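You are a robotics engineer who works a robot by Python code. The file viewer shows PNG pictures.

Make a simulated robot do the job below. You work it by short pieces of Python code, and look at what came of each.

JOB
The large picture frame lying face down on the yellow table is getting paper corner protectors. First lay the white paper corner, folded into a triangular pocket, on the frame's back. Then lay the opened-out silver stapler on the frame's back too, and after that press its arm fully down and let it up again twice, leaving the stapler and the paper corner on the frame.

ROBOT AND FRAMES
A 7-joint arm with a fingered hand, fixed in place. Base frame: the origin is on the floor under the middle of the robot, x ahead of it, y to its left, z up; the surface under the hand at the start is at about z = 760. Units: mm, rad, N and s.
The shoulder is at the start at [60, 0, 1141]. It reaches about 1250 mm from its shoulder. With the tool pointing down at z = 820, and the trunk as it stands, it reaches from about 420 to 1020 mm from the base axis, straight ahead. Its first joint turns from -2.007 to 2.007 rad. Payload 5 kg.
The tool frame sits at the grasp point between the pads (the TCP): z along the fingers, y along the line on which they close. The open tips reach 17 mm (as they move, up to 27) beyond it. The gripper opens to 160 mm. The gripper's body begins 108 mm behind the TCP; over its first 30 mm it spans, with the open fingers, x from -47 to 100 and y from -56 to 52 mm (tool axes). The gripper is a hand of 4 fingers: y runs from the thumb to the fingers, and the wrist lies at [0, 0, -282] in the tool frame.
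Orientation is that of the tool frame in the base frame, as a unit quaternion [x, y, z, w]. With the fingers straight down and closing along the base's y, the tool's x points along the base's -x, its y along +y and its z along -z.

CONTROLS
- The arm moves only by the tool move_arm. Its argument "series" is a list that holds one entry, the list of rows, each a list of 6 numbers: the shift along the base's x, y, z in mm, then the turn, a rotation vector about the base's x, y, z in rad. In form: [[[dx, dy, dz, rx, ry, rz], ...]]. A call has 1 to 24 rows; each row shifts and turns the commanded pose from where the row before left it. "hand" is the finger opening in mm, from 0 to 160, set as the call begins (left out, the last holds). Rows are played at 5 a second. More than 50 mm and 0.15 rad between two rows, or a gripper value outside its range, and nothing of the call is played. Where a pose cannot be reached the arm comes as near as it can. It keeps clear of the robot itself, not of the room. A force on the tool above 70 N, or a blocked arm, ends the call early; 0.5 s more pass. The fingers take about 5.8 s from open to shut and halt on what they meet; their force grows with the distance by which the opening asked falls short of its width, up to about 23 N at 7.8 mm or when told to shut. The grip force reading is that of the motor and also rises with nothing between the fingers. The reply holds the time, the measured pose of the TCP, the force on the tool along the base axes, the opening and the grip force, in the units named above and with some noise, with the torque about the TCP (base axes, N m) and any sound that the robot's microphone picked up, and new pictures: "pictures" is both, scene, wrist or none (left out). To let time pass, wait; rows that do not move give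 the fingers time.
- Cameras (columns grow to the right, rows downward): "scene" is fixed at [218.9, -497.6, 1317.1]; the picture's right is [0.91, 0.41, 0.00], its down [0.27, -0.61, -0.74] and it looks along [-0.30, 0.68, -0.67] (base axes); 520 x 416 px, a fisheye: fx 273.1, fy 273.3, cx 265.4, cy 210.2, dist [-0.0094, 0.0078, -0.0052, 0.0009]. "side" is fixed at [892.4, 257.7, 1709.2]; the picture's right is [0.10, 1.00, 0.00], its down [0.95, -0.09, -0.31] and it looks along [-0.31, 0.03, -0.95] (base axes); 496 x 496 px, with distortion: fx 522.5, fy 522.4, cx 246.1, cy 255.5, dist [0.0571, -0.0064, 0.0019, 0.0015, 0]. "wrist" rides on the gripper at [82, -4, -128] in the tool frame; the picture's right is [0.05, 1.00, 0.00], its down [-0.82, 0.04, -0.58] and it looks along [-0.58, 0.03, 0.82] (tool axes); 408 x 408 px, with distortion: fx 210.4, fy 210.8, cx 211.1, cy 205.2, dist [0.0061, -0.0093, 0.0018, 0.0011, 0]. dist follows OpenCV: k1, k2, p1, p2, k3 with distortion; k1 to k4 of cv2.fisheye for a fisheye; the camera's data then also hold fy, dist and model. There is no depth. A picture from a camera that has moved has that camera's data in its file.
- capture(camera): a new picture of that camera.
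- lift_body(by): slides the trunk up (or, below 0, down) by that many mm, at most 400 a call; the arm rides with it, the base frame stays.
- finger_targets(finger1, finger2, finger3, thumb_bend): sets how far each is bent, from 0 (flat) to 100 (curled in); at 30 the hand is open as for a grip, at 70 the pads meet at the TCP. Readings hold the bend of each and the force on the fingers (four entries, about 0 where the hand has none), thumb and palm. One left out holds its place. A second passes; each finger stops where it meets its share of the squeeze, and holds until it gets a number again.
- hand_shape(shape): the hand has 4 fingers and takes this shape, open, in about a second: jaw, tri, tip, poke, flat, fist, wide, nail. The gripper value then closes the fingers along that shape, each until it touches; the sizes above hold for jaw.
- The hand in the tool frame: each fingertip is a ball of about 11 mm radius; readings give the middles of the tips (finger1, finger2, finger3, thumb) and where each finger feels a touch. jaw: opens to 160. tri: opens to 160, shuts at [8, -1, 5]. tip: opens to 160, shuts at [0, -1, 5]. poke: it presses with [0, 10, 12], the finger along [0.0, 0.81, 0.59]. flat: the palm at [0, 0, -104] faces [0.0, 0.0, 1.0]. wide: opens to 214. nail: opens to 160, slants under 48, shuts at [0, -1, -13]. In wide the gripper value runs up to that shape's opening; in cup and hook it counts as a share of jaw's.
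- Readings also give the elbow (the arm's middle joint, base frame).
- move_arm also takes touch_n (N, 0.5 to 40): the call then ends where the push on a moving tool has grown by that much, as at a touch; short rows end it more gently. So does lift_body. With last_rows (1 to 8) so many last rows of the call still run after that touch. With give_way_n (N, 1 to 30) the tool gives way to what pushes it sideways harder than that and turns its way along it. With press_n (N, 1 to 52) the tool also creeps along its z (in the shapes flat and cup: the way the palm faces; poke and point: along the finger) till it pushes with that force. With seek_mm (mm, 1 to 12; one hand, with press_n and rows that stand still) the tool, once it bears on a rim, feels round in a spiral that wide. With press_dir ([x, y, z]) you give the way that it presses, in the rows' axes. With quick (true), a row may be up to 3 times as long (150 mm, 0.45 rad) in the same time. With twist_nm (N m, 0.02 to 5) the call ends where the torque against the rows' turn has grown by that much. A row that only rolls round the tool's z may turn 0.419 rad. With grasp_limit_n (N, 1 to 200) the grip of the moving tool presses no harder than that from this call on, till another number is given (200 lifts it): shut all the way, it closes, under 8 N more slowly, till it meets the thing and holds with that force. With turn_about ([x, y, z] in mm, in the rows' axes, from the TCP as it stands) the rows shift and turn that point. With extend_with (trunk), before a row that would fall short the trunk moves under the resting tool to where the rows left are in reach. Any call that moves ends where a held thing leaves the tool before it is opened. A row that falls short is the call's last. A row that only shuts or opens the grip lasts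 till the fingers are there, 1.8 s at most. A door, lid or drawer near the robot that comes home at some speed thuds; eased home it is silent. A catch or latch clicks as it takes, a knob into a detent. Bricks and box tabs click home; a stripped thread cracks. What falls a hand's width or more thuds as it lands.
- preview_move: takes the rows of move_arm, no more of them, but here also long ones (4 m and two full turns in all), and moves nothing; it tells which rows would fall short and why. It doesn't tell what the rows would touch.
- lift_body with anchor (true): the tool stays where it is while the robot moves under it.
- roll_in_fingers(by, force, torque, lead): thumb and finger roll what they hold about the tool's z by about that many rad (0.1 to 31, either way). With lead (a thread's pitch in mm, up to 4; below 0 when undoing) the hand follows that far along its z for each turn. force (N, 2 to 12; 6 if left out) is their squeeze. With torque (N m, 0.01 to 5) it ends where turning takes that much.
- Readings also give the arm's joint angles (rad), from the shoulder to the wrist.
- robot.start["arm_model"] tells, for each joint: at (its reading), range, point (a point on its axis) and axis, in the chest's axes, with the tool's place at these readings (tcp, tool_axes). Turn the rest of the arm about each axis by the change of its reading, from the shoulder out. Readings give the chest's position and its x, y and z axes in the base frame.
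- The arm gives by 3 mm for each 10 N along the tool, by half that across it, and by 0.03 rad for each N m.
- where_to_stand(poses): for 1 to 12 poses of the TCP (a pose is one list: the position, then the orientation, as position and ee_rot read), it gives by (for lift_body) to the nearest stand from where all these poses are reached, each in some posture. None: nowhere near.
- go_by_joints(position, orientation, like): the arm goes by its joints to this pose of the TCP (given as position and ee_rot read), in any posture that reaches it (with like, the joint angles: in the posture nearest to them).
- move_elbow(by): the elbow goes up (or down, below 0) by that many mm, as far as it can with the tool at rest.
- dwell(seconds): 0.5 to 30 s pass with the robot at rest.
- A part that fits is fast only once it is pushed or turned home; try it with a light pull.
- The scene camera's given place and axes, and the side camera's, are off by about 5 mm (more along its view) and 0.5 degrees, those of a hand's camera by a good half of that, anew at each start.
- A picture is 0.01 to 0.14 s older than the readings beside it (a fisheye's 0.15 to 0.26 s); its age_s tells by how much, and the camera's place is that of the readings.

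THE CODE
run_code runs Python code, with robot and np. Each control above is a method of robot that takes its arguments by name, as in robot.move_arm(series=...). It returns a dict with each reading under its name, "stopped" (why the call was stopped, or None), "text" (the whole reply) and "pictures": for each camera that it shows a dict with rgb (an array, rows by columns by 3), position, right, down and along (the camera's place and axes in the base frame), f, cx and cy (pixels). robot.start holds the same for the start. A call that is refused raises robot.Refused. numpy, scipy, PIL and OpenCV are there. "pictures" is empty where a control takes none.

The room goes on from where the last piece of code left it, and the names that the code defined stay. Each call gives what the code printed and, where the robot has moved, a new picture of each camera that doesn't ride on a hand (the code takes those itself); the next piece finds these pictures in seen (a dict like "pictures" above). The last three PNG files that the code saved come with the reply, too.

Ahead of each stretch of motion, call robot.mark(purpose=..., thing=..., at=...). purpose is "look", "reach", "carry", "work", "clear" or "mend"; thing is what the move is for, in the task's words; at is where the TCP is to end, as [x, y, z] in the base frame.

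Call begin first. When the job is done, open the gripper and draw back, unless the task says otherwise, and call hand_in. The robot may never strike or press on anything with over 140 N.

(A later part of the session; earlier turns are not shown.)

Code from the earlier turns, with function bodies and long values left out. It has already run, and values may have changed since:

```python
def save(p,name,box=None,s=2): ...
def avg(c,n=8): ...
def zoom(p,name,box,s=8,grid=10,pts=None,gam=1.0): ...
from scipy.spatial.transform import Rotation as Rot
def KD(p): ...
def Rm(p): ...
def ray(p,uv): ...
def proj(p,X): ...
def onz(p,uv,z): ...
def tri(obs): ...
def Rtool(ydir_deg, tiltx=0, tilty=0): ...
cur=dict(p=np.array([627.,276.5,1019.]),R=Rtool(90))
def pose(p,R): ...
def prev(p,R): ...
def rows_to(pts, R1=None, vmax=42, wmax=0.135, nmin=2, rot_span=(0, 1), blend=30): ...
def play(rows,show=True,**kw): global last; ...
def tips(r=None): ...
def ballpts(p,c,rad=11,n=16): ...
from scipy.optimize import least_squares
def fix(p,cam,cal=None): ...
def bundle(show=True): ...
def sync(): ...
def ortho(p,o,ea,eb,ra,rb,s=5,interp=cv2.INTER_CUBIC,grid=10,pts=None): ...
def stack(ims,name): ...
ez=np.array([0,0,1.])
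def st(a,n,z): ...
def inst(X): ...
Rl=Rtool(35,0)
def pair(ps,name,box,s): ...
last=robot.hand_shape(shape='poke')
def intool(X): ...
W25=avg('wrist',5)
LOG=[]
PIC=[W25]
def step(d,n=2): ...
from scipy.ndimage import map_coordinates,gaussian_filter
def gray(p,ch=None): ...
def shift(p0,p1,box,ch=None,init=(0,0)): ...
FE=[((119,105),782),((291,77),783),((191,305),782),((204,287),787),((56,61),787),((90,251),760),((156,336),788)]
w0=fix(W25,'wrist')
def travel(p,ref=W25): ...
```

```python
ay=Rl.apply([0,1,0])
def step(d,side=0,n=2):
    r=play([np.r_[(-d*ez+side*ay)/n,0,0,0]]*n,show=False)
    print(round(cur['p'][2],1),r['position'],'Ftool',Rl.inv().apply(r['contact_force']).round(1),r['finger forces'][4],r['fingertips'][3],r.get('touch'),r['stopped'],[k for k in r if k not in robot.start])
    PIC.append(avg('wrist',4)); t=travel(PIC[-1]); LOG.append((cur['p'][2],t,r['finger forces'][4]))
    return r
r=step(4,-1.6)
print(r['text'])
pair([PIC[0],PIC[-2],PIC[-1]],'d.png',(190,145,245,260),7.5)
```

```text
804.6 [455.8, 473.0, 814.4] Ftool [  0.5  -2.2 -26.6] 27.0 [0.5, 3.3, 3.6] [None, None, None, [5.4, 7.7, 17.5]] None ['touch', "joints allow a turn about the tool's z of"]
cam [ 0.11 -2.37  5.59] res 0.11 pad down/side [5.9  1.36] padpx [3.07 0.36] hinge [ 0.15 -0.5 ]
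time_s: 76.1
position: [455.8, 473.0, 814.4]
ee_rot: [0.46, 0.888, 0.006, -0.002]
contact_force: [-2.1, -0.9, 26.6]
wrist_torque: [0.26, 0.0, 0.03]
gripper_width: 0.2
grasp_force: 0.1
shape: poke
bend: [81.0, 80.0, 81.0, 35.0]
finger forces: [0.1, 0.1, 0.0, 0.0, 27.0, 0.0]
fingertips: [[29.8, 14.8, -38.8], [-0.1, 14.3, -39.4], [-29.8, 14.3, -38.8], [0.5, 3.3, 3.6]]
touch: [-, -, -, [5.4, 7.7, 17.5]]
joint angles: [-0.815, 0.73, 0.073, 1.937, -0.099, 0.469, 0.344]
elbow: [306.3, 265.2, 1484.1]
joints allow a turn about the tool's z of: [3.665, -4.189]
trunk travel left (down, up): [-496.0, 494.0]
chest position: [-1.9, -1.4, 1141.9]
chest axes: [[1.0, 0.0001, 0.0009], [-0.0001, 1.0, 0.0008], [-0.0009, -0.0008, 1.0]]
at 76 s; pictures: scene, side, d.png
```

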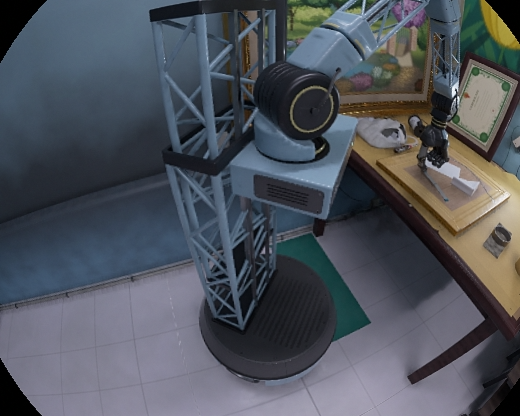

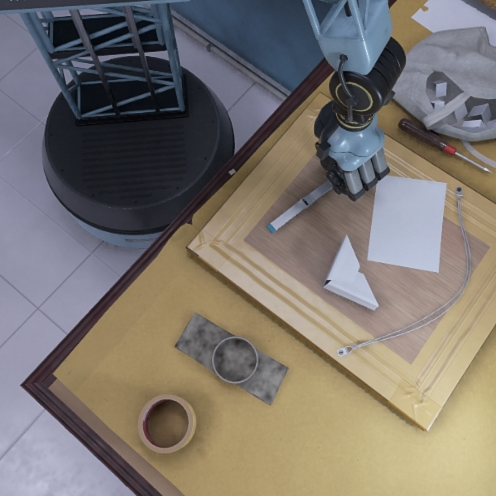

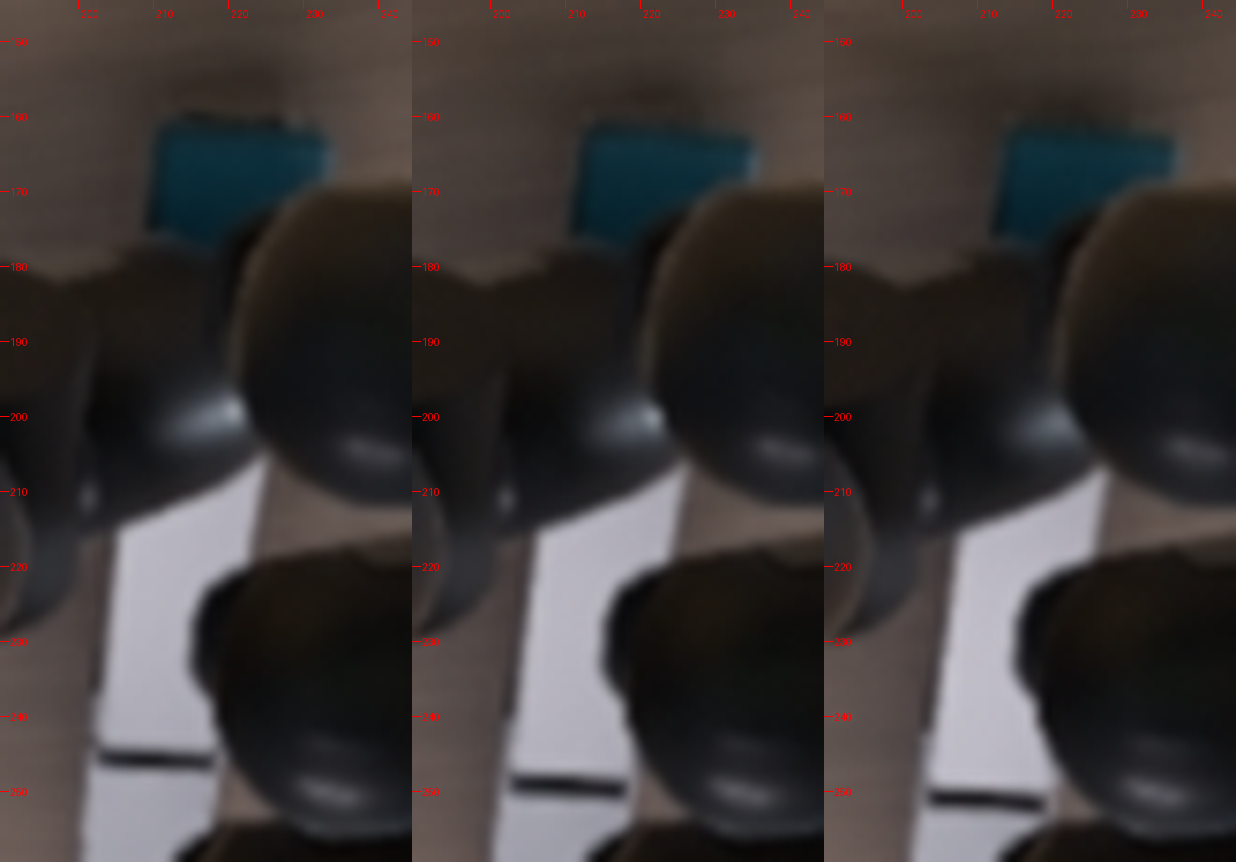

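```python
for i in range(3):
    r=step(4,-0.9)
    if r['stopped'] or r['finger forces'][4]>41 or LOG[-1][1]-LOG[-2][1]<0.4 or abs(Rl.inv().apply(r['contact_force'])[1])>7: break
print(r['text'])
pair([PIC[0],PIC[-2],PIC[-1]],'d.png',(190,145,245,260),7.5)
```

```text
800.6 [454.5, 472.4, 813.3] Ftool [ -0.2  -1.8 -32.9] 32.0 [0.5, 3.3, 3.6] [None, None, None, [-2.9, 8.1, 16.5]] None ['touch', "joints allow a turn about the tool's z of"]
cam [ 1.15 -3.15  8.08] res 0.09 pad down/side [7.89 1.38] padpx [3.52 0.36] hinge [ 0.39 -0.85]
796.6 [454.6, 473.1, 811.1] Ftool [ -1.5  -1.7 -37. ] 37.1 [0.6, 3.4, 1.8] [None, None, None, [-1.5, 7.7, 14.8]] None ['touch', "joints allow a turn about the tool's z of"]
cam [ 1.62 -3.4   9.63] res 0.17 pad down/side [8.17 1.47] padpx [3.77 1.07] hinge [ 0.49 -1.13]
time_s: 77.9
position: [454.6, 473.1, 811.1]
ee_rot: [0.46, 0.888, 0.006, 0.003]
contact_force: [-0.5, -2.2, 37.0]
wrist_torque: [0.1, -0.26, -0.03]
gripper_width: 0.2
grasp_force: 0.1
shape: poke
bend: [81.0, 80.0, 81.0, 35.0]
finger forces: [0.0, 0.1, 0.0, 0.0, 37.1, 0.0]
fingertips: [[29.8, 14.8, -38.8], [-0.1, 14.3, -39.4], [-29.8, 14.3, -38.8], [0.6, 3.4, 1.8]]
touch: [-, -, -, [-1.5, 7.7, 14.8]]
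joint angles: [-0.827, 0.733, 0.063, 1.939, -0.105, 0.457, 0.354]
elbow: [307.5, 270.1, 1486.5]
joints allow a turn about the tool's z of: [3.665, -4.189]
trunk travel left (down, up): [-496.0, 494.0]
chest position: [-1.5, -0.4, 1141.2]
chest axes: [[1.0, -0.0001, 0.0011], [0.0001, 1.0, 0.0011], [-0.0011, -0.0011, 1.0]]
at 78 s; pictures: scene, side, d.png
```

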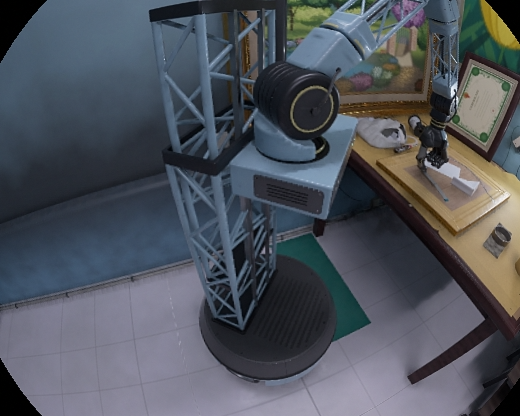

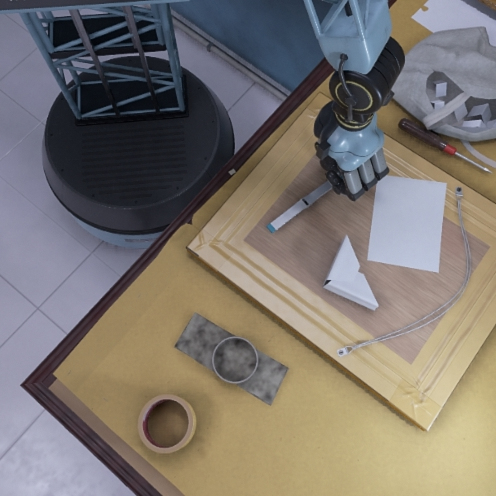

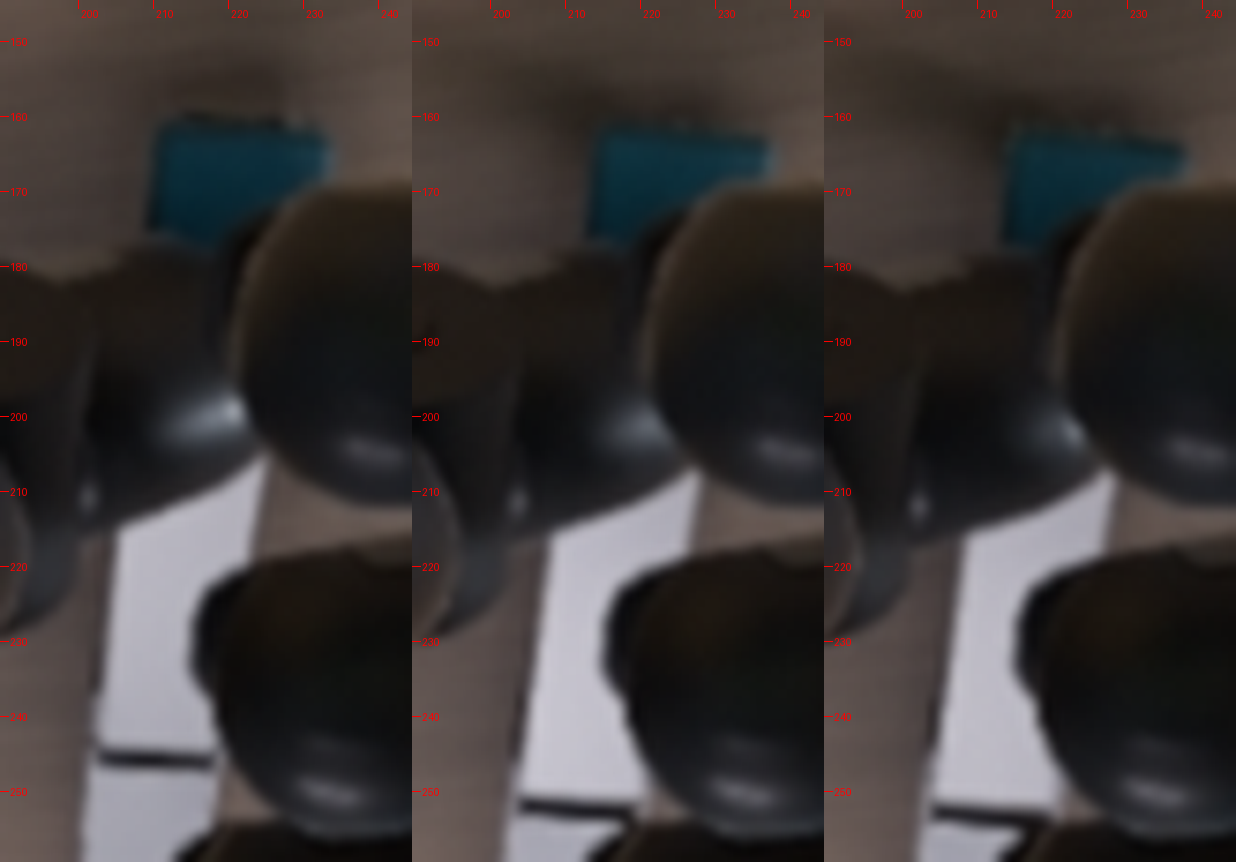

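```python
r=step(3.5,-0.8)
print(r['text'])
p=avg('wrist',12); travel(p)
pair([PIC[0],PIC[-2],p],'d.png',(190,145,245,260),7.5)
```

```text
793.1 [452.9, 473.4, 811.6] Ftool [ -2.1  -2.6 -44.4] 44.0 [-0.1, 2.6, 1.3] [None, None, None, [-1.4, 8.5, 14.8]] None ['touch', "joints allow a turn about the tool's z of"]
cam [ 1.72 -4.36 10.19] res 0.19 pad down/side [8.48 1.66] padpx [4.71 1.29] hinge [ 0.63 -1.45]
time_s: 78.8
position: [452.9, 473.4, 811.6]
ee_rot: [0.461, 0.887, 0.009, 0.005]
contact_force: [-0.9, -3.2, 44.4]
wrist_torque: [0.11, -0.35, -0.05]
gripper_width: 0.2
grasp_force: 0.1
shape: poke
bend: [81.0, 80.0, 81.0, 35.0]
finger forces: [0.0, 0.0, 0.0, 0.0, 44.0, 0.1]
fingertips: [[29.8, 14.8, -38.8], [-0.1, 14.3, -39.4], [-29.8, 14.3, -38.8], [-0.1, 2.6, 1.3]]
touch: [-, -, -, [-1.4, 8.5, 14.8]]
joint angles: [-0.831, 0.733, 0.061, 1.943, -0.106, 0.452, 0.356]
elbow: [304.7, 271.0, 1483.5]
joints allow a turn about the tool's z of: [3.665, -4.189]
trunk travel left (down, up): [-496.0, 494.0]
chest position: [-1.7, -0.7, 1141.2]
chest axes: [[1.0, 0.0, 0.0014], [0.0, 1.0, 0.0014], [-0.0014, -0.0014, 1.0]]
cam [ 1.72 -4.37 10.19] res 0.18 pad down/side [8.52 1.63] padpx [4.68 1.26] hinge [ 0.63 -1.46]
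at 79 s; pictures: scene, side, d.png
```

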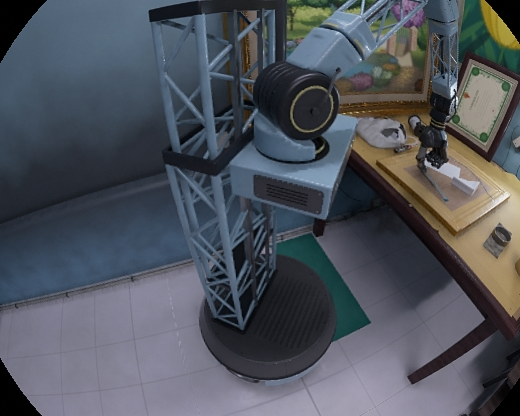

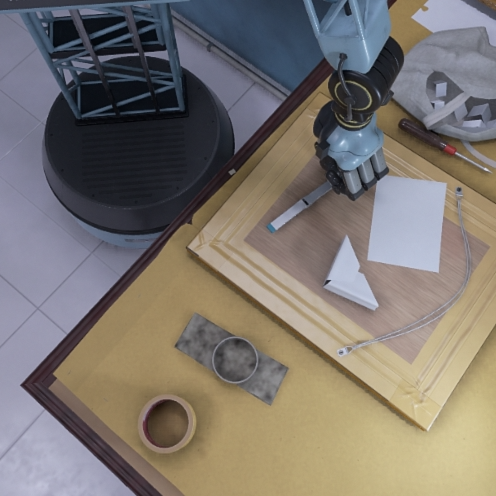

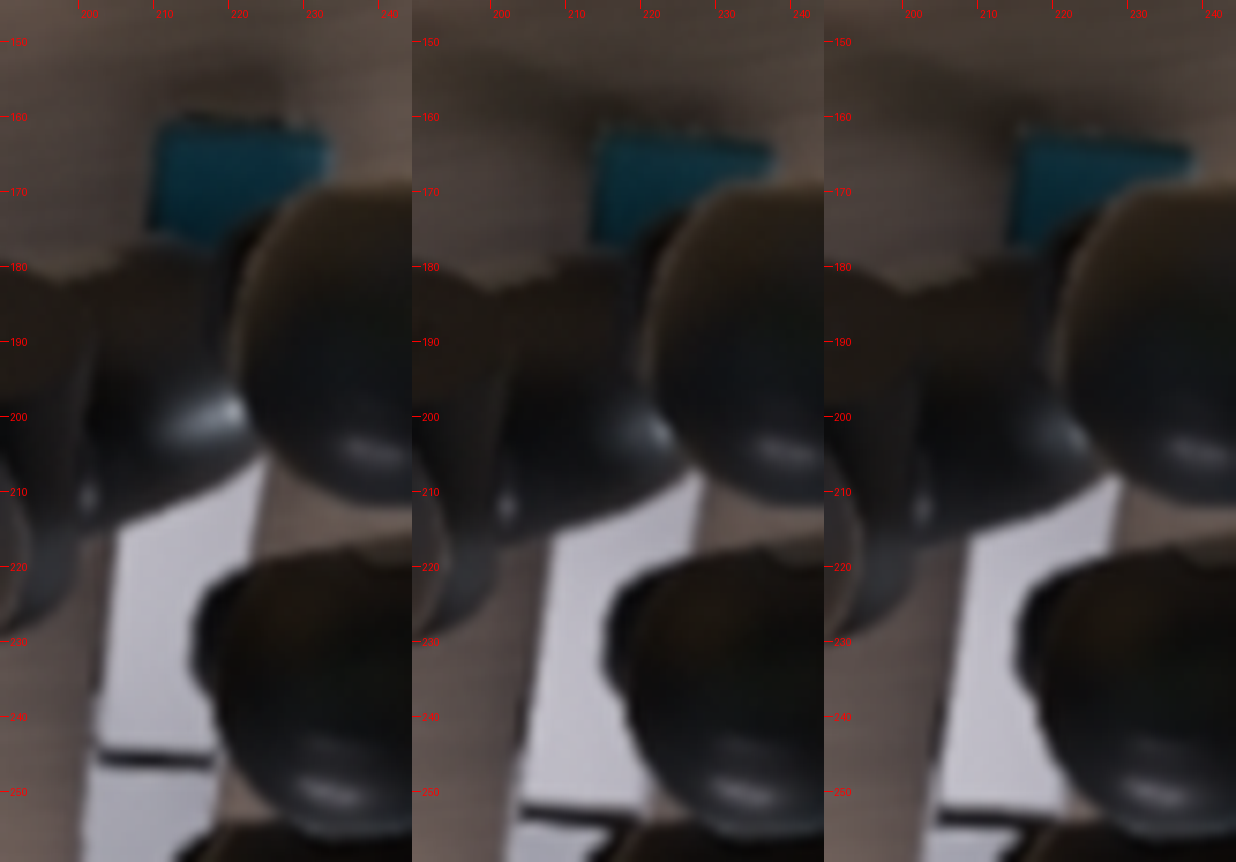

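```python
robot.mark(purpose='work',thing="stapler's arm",at=[456,472.5,827])
wts=np.array([.06,.14,.2,.2,.2,.2])
rows=[np.r_[k*(27.5*ez+5*ay),0,0,0] for k in wts]+[[0,0,5,0,0,0],[0,0,2.5,0,0,0]]
r=play(rows)
W26=avg('wrist',8)
def shift(p0,p1,box,ch=None):
    g0,g1=gray(p0,ch),gray(p1,ch)
    Y,X=np.mgrid[box[1]:box[3],box[0]:box[2]]; a=g0[Y,X]; a=(a-a.mean())/a.std()
    def f(s):
        b=map_coordinates(g1,[Y+s[1],X+s[0]],order=3); return ((b-b.mean())/b.std()-a).ravel()
    best=min(((np.sum(f((i,j))**2),i,j) for i in range(-9,10,2) for j in range(-7,11,1)))
    return least_squares(f,np.array(best[1:],float)+.01).x
travel(W26); travel(p)
pair([W25,W26],'d.png',(160,140,260,310),6)
```

```text
time_s: 80.8
position: [456.8, 473.7, 829.3]
ee_rot: [0.461, 0.887, 0.001, 0.0]
contact_force: [-0.6, 0.7, -0.6]
wrist_torque: [-0.01, 0.03, -0.01]
gripper_width: 0.2
grasp_force: 0.1
shape: poke
bend: [81.0, 80.0, 81.0, 35.0]
finger forces: [0.1, 0.1, 0.0, 0.0, 0.1, 0.0]
fingertips: [[30.8, 13.6, -40.0], [-0.1, 14.3, -39.4], [-29.8, 14.3, -38.8], [0.2, -1.0, 4.6]]
joint angles: [-0.815, 0.709, 0.073, 1.929, -0.099, 0.506, 0.344]
elbow: [304.6, 263.1, 1491.0]
joints allow a turn about the tool's z of: [3.665, -4.189]
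trunk travel left (down, up): [-496.0, 494.0]
chest position: [-0.2, 0.5, 1140.3]
chest axes: [[1.0, 0.0, 0.0], [0.0, 1.0, -0.0003], [0.0, 0.0003, 1.0]]
cmd [455.655 472.459 828.1  ] rot err [ 0.002 -0.001 -0.003]
cam [ 0.55  1.19 -7.02] res 1.38 pad down/side [-7.27 -7.42] padpx [-11.64   1.49] hinge [-16.12  -3.16]
cam [ 1.72 -4.37 10.19] res 0.18 pad down/side [8.52 1.63] padpx [4.68 1.26] hinge [ 0.63 -1.46]
at 81 s; pictures: scene, side, d.png
```

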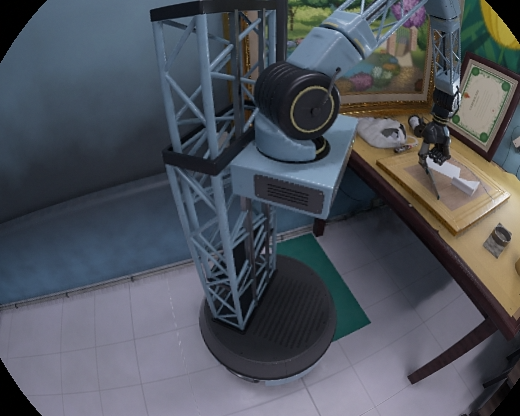

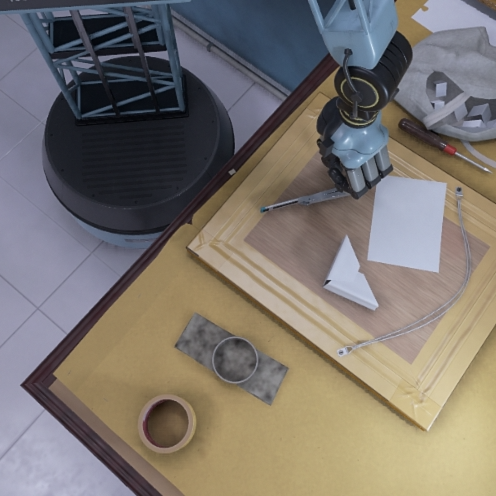

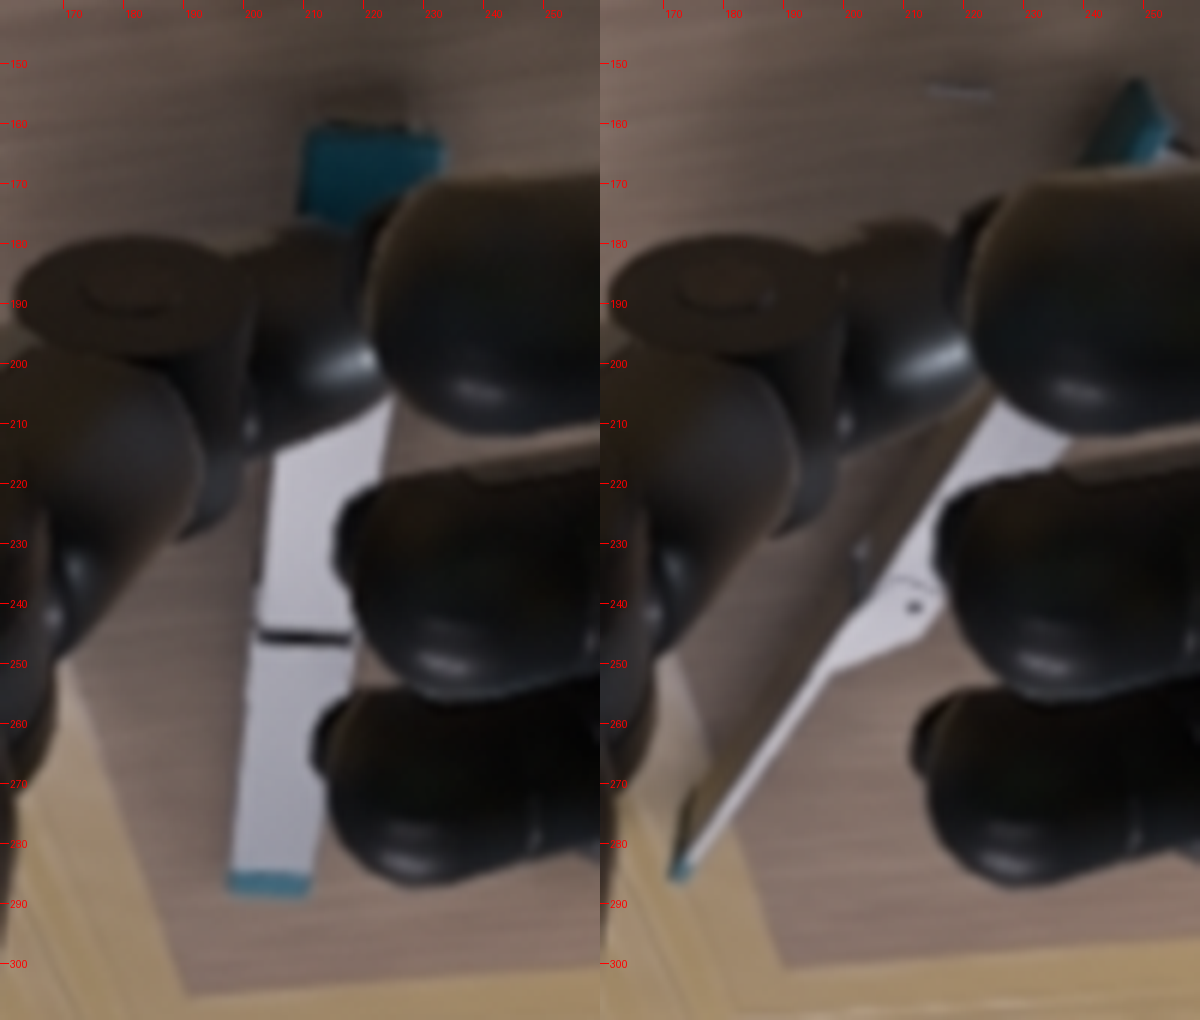

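```python
W26=avg('wrist',8);S26=avg('side',8);C26=avg('scene',8)
zoom(S26,'a.png',(250,160,385,250),9)
zoom(W26,'b.png',(150,130,300,320),6,gam=0.7)
zoom(C26,'c.png',(400,140,490,220),11)
```

```text
at 81 s; pictures: a.png, b.png, c.png
```

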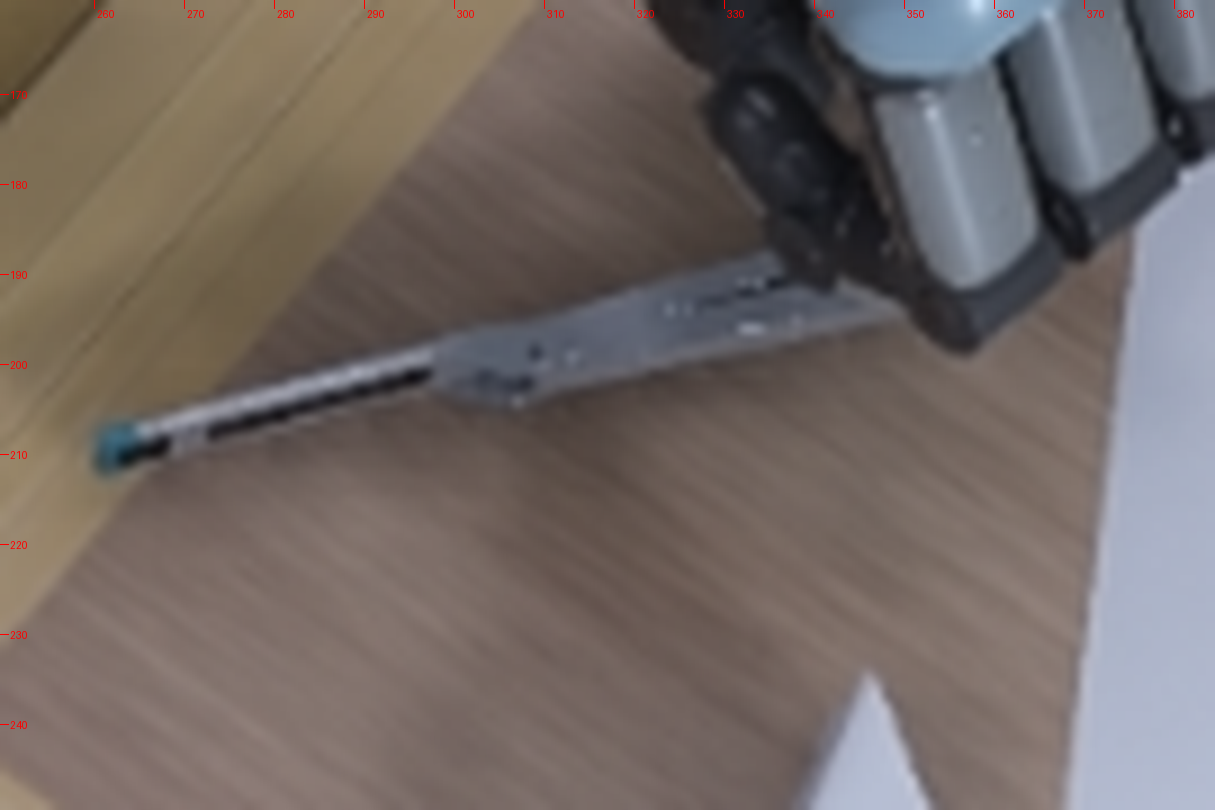

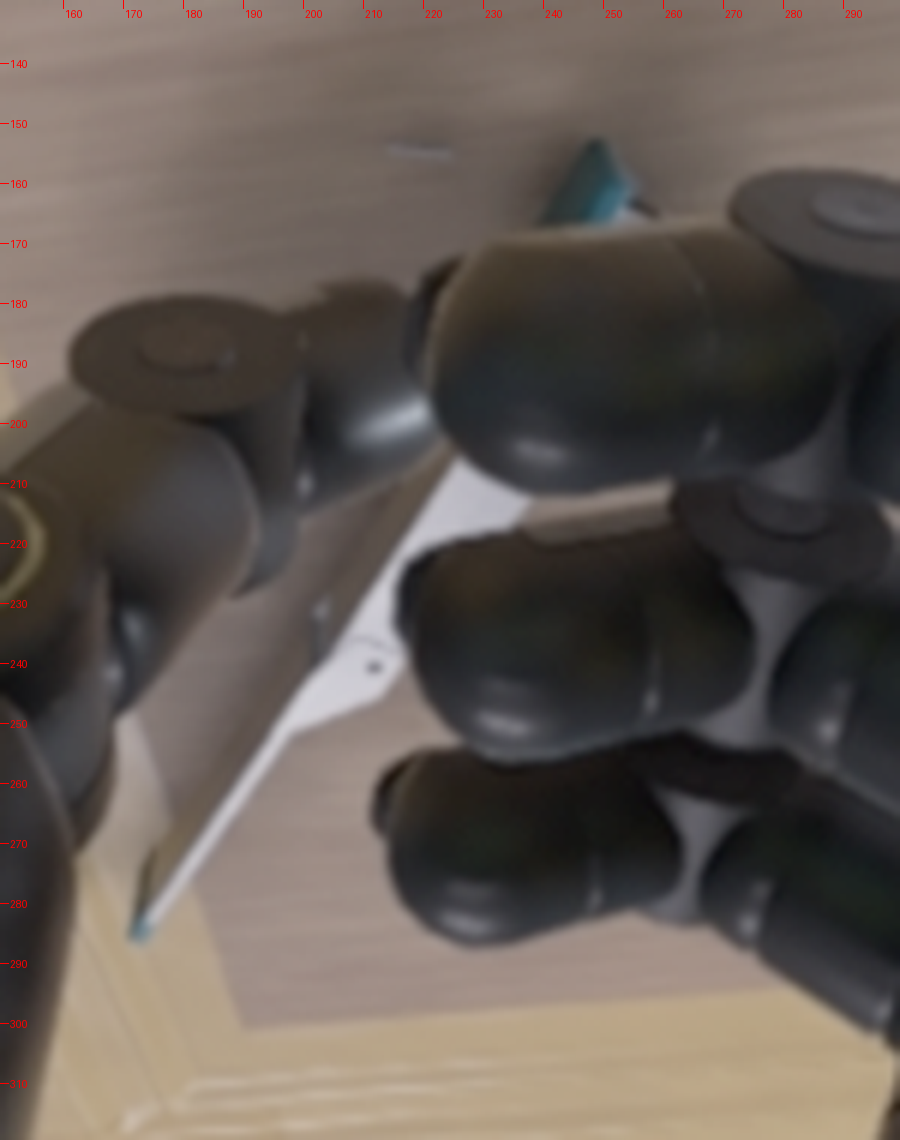

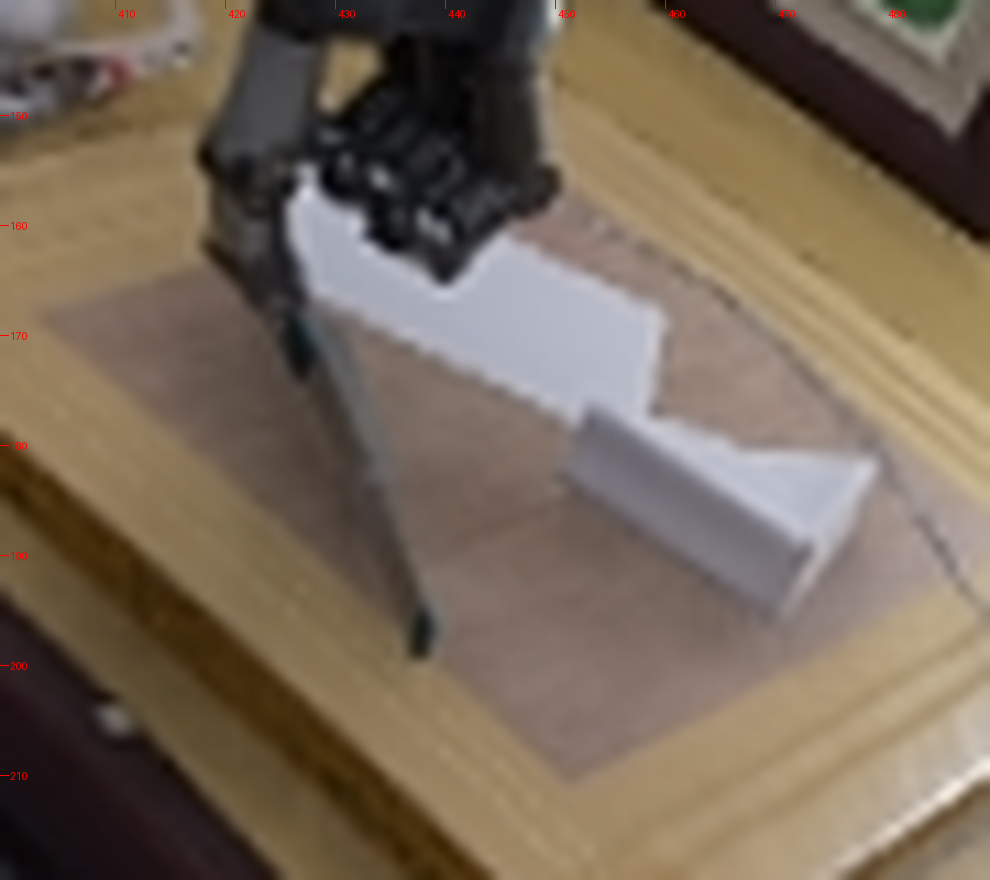

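```python
w,s_,c_=fix(W26,'wrist'),fix(S26,'side'),fix(C26,'scene')
pin,e=tri([(w,(211.8,240.6)),(s_,(309,198.7))]); print(pin,e)
tail,e=tri([(w,(172.3,286.3)),(s_,(260.3,208.2))]); print(tail,e)
print('pad top front',onz(w,(253,160),798.5),'pad bottom front',onz(w,(249,152.5),782),'staple',onz(w,(219.3,154.7),782))
pin=onz(w,(211.8,240.6),798.5)
az3=np.radians(104); a3=np.array([np.cos(az3),np.sin(az3),0]); n3=np.array([np.sin(az3),-np.cos(az3),0]); B3=np.array([a3,n3,ez])
print(pin,'cams',B3@(w['position']-pin),B3@(s_['position']-pin),'tcp',B3@(np.array(last['position'])-pin))
def bright(p,g=0.7):
    q=dict(p); q['rgb']=(255*(p['rgb']/255.)**g).astype(np.uint8); return q
stack([ortho(bright(p),pin,a3,n3,(-110,110),(-35,35),s=5.5) for p in (w,s_)],'a.png')
```

```text
[502.5 418.1 801.1] [0.1, 0.1]
[513.  324.5 800.6] [0.4, 0.4]
pad top front [474.546 506.531 798.5  ] pad bottom front [474.202 505.832 782.   ] staple [455.374 488.569 782.   ]
[504.171 416.043 798.5  ] cams [143.762 -65.444 156.651] [-248.412  340.148  913.104] tcp [ 67.404 -32.015  30.8  ]
at 81 s; pictures: a.png
```

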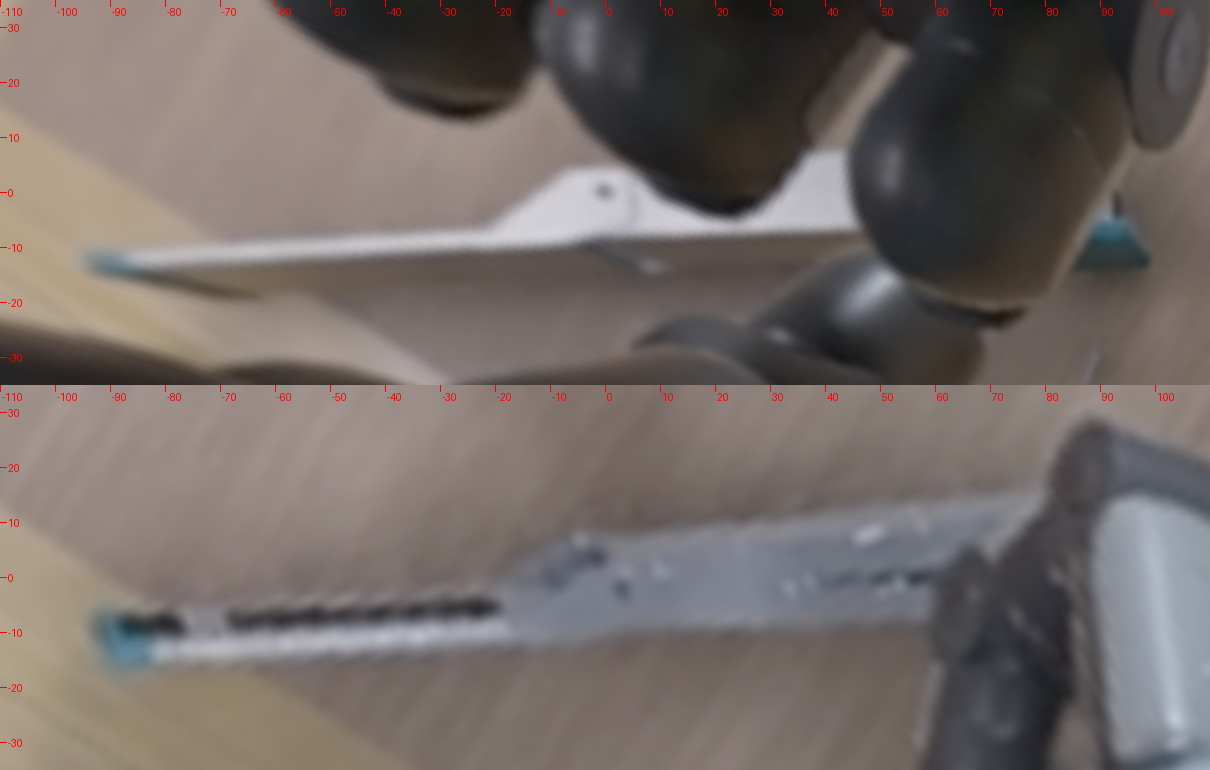

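```python
az3=np.radians(106); a3=np.array([np.cos(az3),np.sin(az3),0]); n3=np.array([np.sin(az3),-np.cos(az3),0]); B3=np.array([a3,n3,ez])
O3=np.r_[pin[:2]+[-0.5,0.7],782.]
Rq=Rtool(16,0)
def s3(a,n,z): return O3+a*a3+n*n3+z*ez
sync()
robot.mark(purpose='mend',thing='silver stapler',at=s3(21,11,37).round().tolist())
r=play(rows_to([s3(26,-30,34),s3(21,-29,20)],Rq,vmax=10,blend=14))
print(B3@(tips()[3]-O3),B3@(np.array(last['position'])-O3))
W27=avg('wrist',6)
stack([ortho(bright(fix(W27,'wrist')),O3+[0,0,16.5],a3,n3,(-110,110),(-45,35),s=5.5)],'a.png')
```

```text
time_s: 82.9
position: [469.8, 427.5, 801.2]
ee_rot: [0.603, 0.797, -0.001, -0.002]
contact_force: [-0.7, -0.8, 1.7]
wrist_torque: [0.03, -0.01, -0.02]
gripper_width: 0.2
grasp_force: 0.1
shape: poke
bend: [81.0, 80.0, 81.0, 35.0]
finger forces: [0.0, 0.0, 0.0, 0.0, 1.9, 0.1]
fingertips: [[30.8, 13.6, -40.0], [-0.1, 14.3, -39.4], [-29.8, 14.3, -38.8], [-0.1, 0.1, 4.1]]
touch: [-, -, -, [-1.0, 3.9, 18.7]]
joint angles: [-0.806, 0.73, -0.002, 1.99, 0.009, 0.426, 0.524]
elbow: [311.6, 263.3, 1487.4]
joints allow a turn about the tool's z of: [3.491, -4.538]
trunk travel left (down, up): [-496.0, 494.0]
chest position: [-0.3, 0.3, 1140.4]
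chest axes: [[1.0, 0.0, 0.0001], [0.0, 1.0, -0.0002], [-0.0001, 0.0002, 1.0]]
cmd [470.006 428.936 802.   ] rot err [ 0.001  0.004 -0.004]
[ 19.584 -29.51   15.099] [ 19.676 -29.593  19.2  ]
at 83 s; pictures: scene, side, a.png
```

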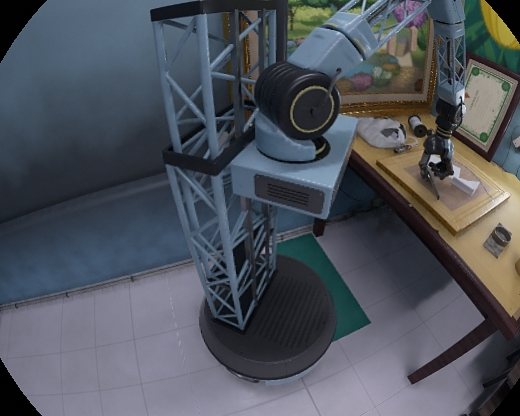

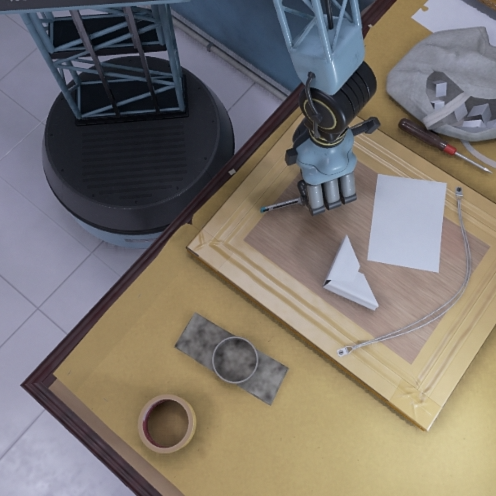

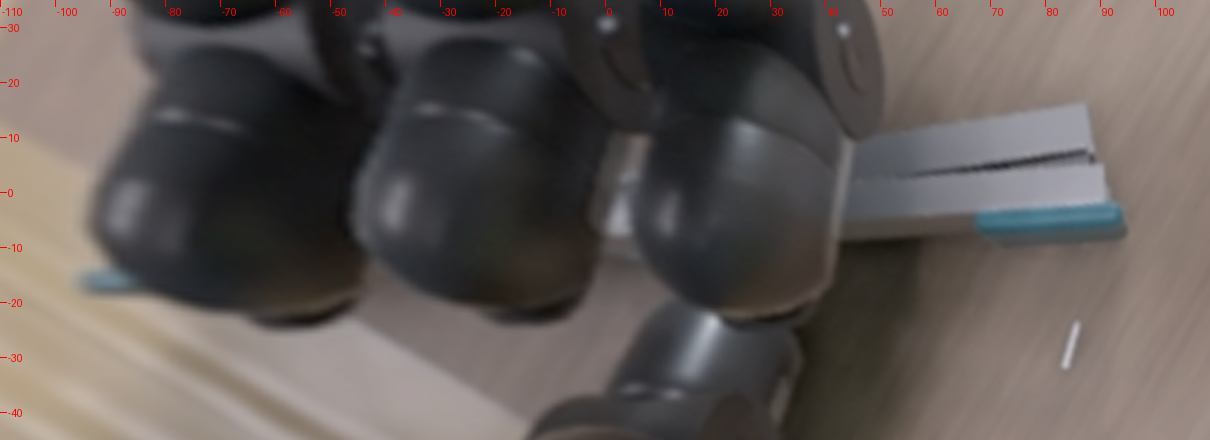

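```python
az3=np.radians(102); a3=np.array([np.cos(az3),np.sin(az3),0]); n3=np.array([np.sin(az3),-np.cos(az3),0]); B3=np.array([a3,n3,ez])
path=np.array([(-36.7,15.5),(-34,18),(-30.5,18.6),(-27.2,19),(-24.7,20.7),(-22.3,22.4),(-19.9,24),(-17.5,25.6),(-15,27.2),(-12.7,28.8),(-10.3,30.4),(-8,32),(-5,33.2),(-2,34),(1.5,34.3),(4.5,34.5)])
rows=[np.r_[dx*n3+dz*ez,0,0,0] for dx,dz in np.diff(path,axis=0)]
r=play(rows)
print(B3@(tips()[3]-O3))
W28=avg('wrist',6);S28=avg('side',6);C28=avg('scene',6)
stack([ortho(bright(fix(W28,'wrist')),O3+[0,0,16.5],a3,n3,(-110,110),(-35,55),s=5.5),ortho(bright(fix(S28,'side')),O3+[0,0,16.5],a3,n3,(-110,110),(-35,55),s=5.5)],'a.png')
zoom(C28,'c.png',(400,140,490,220),11)
```

```text
time_s: 86.1
position: [510.0, 436.8, 819.7]
ee_rot: [0.603, 0.798, -0.001, -0.001]
contact_force: [-0.4, 0.1, 0.2]
wrist_torque: [-0.01, 0.01, 0.0]
gripper_width: 0.2
grasp_force: 0.1
shape: poke
bend: [81.0, 80.0, 81.0, 35.0]
finger forces: [0.0, 0.0, 0.0, 0.0, 0.1, 0.0]
fingertips: [[30.8, 13.6, -40.0], [-0.1, 14.3, -39.4], [-29.8, 14.3, -38.8], [-0.1, 0.1, 4.1]]
joint angles: [-0.77, 0.733, 0.002, 1.901, 0.003, 0.51, 0.492]
elbow: [321.5, 254.7, 1481.4]
joints allow a turn about the tool's z of: [3.491, -4.363]
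trunk travel left (down, up): [-496.0, 494.0]
chest position: [-0.1, 0.4, 1140.3]
chest axes: [[1.0, 0.0, -0.0001], [0.0, 1.0, -0.0003], [0.0001, 0.0003, 1.0]]
cmd [510.305 437.502 821.   ] rot err [-0.     0.003 -0.003]
[18.21  10.456 33.6  ]
at 86 s; pictures: scene, side, a.png, c.png
```

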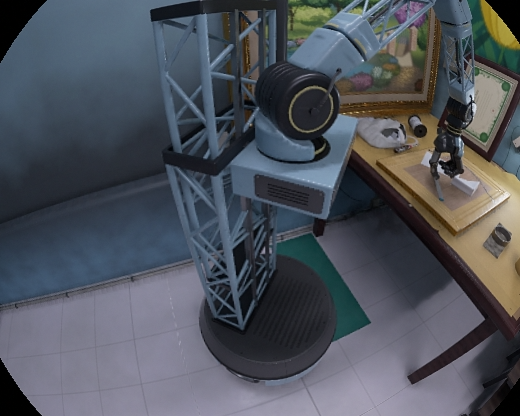

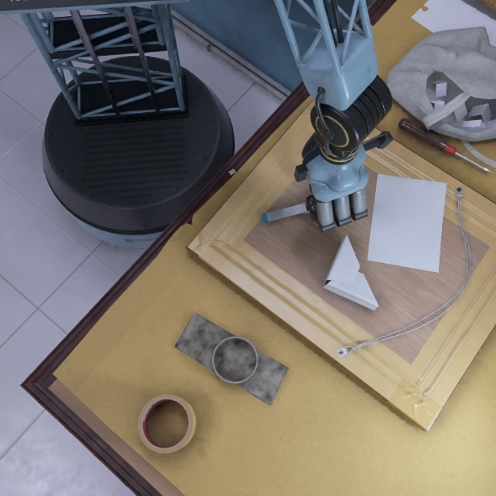

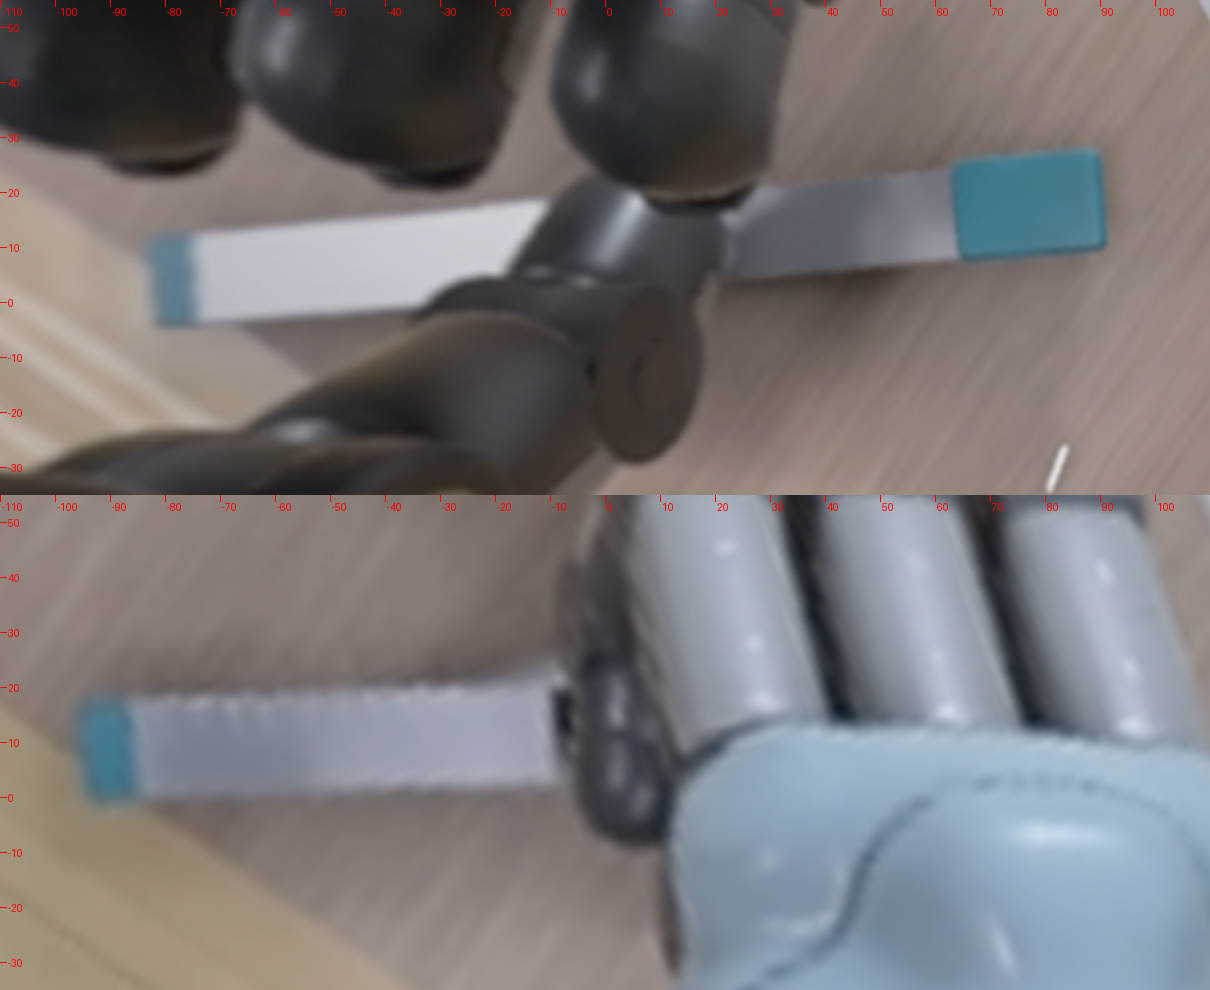

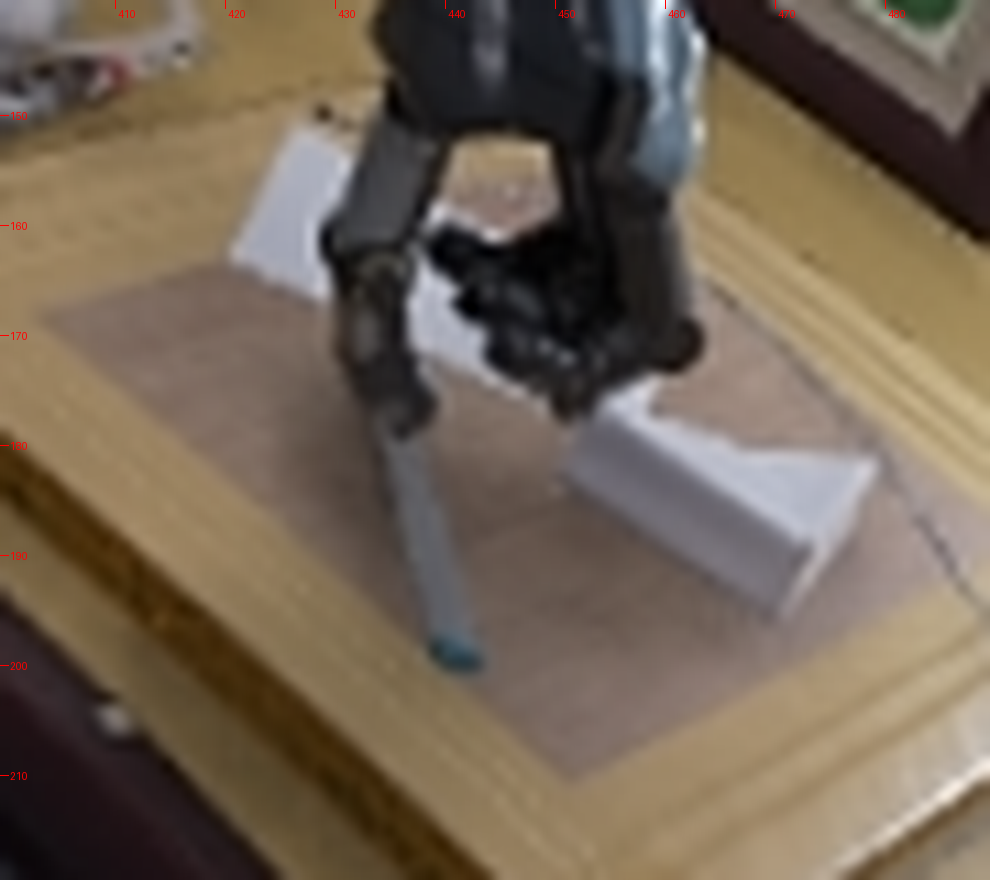

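```python
Rr=Rtool(97.5,0); ay=Rr.apply([0,1,0]); axx=Rr.apply([1,0,0])
padc=s3(78.3,17.5,23)
tgt=padc-6.5*ay; tgt[2]=829; print(padc,tgt)
sync()
robot.mark(purpose='reach',thing="stapler's arm",at=tgt.round().tolist())
rows=rows_to([cur['p']+[0,0,20]+8*ay,tgt+[0,0,12],tgt],Rr,vmax=14,blend=14,rot_span=(0.08,0.95))
print(len(rows),robot.preview_move(series=[rows.tolist()])['text'])
r=play(rows)
W29=avg('wrist',8);S29=avg('side',6)
Rn=Rot.from_quat(last['ee_rot']); pn=np.array(last['position'])
zoom(W29,'b.png',(0,0,408,408),2.7,grid=20,gam=0.7,pts=proj(fix(W29,'wrist'),[padc+i*13*ay+j*8.4*axx for i in(-1,1) for j in(-1,1)]))
stack([ortho(bright(fix(W29,'wrist')),np.r_[pn[:2],804.5],ay,axx,(-110,50),(-35,35),s=7),ortho(bright(fix(S29,'side')),np.r_[pn[:2],804.5],ay,axx,(-110,50),(-35,35),s=7)],'a.png')
```

```text
[504.509 496.971 805.   ] [505.357 490.526 829.   ]
15 every row is in reach
fingertips at the last pose, as now bent (base frame): [[473.0, 501.0, 869.0], [503.0, 506.0, 868.0], [533.0, 508.0, 868.0], [505.0, 491.0, 825.0]]
time_s: 89.5
position: [505.7, 490.7, 829.5]
ee_rot: [-0.063, 0.998, -0.001, 0.001]
contact_force: [-0.3, -0.2, 0.4]
wrist_torque: [-0.03, -0.01, 0.01]
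gripper_width: 0.2
grasp_force: 0.1
shape: poke
bend: [81.0, 80.0, 81.0, 35.0]
finger forces: [0.1, 0.1, 0.0, 0.1, 0.0, 0.0]
fingertips: [[30.8, 13.6, -40.0], [-0.1, 14.3, -39.4], [-29.8, 14.3, -38.8], [-0.1, 0.1, 4.1]]
joint angles: [-0.581, 0.791, 0.339, 1.806, -0.424, 0.62, -0.52]
elbow: [372.3, 221.1, 1460.4]
joints allow a turn about the tool's z of: [4.712, -2.967]
trunk travel left (down, up): [-496.0, 494.0]
chest position: [-0.1, 0.4, 1140.3]
chest axes: [[1.0, 0.0, -0.0001], [0.0, 1.0, -0.0002], [0.0001, 0.0002, 1.0]]
cmd [505.357 490.526 829.   ] rot err [-0.002 -0.002 -0.005]
at 90 s; pictures: scene, side, b.png, a.png
```

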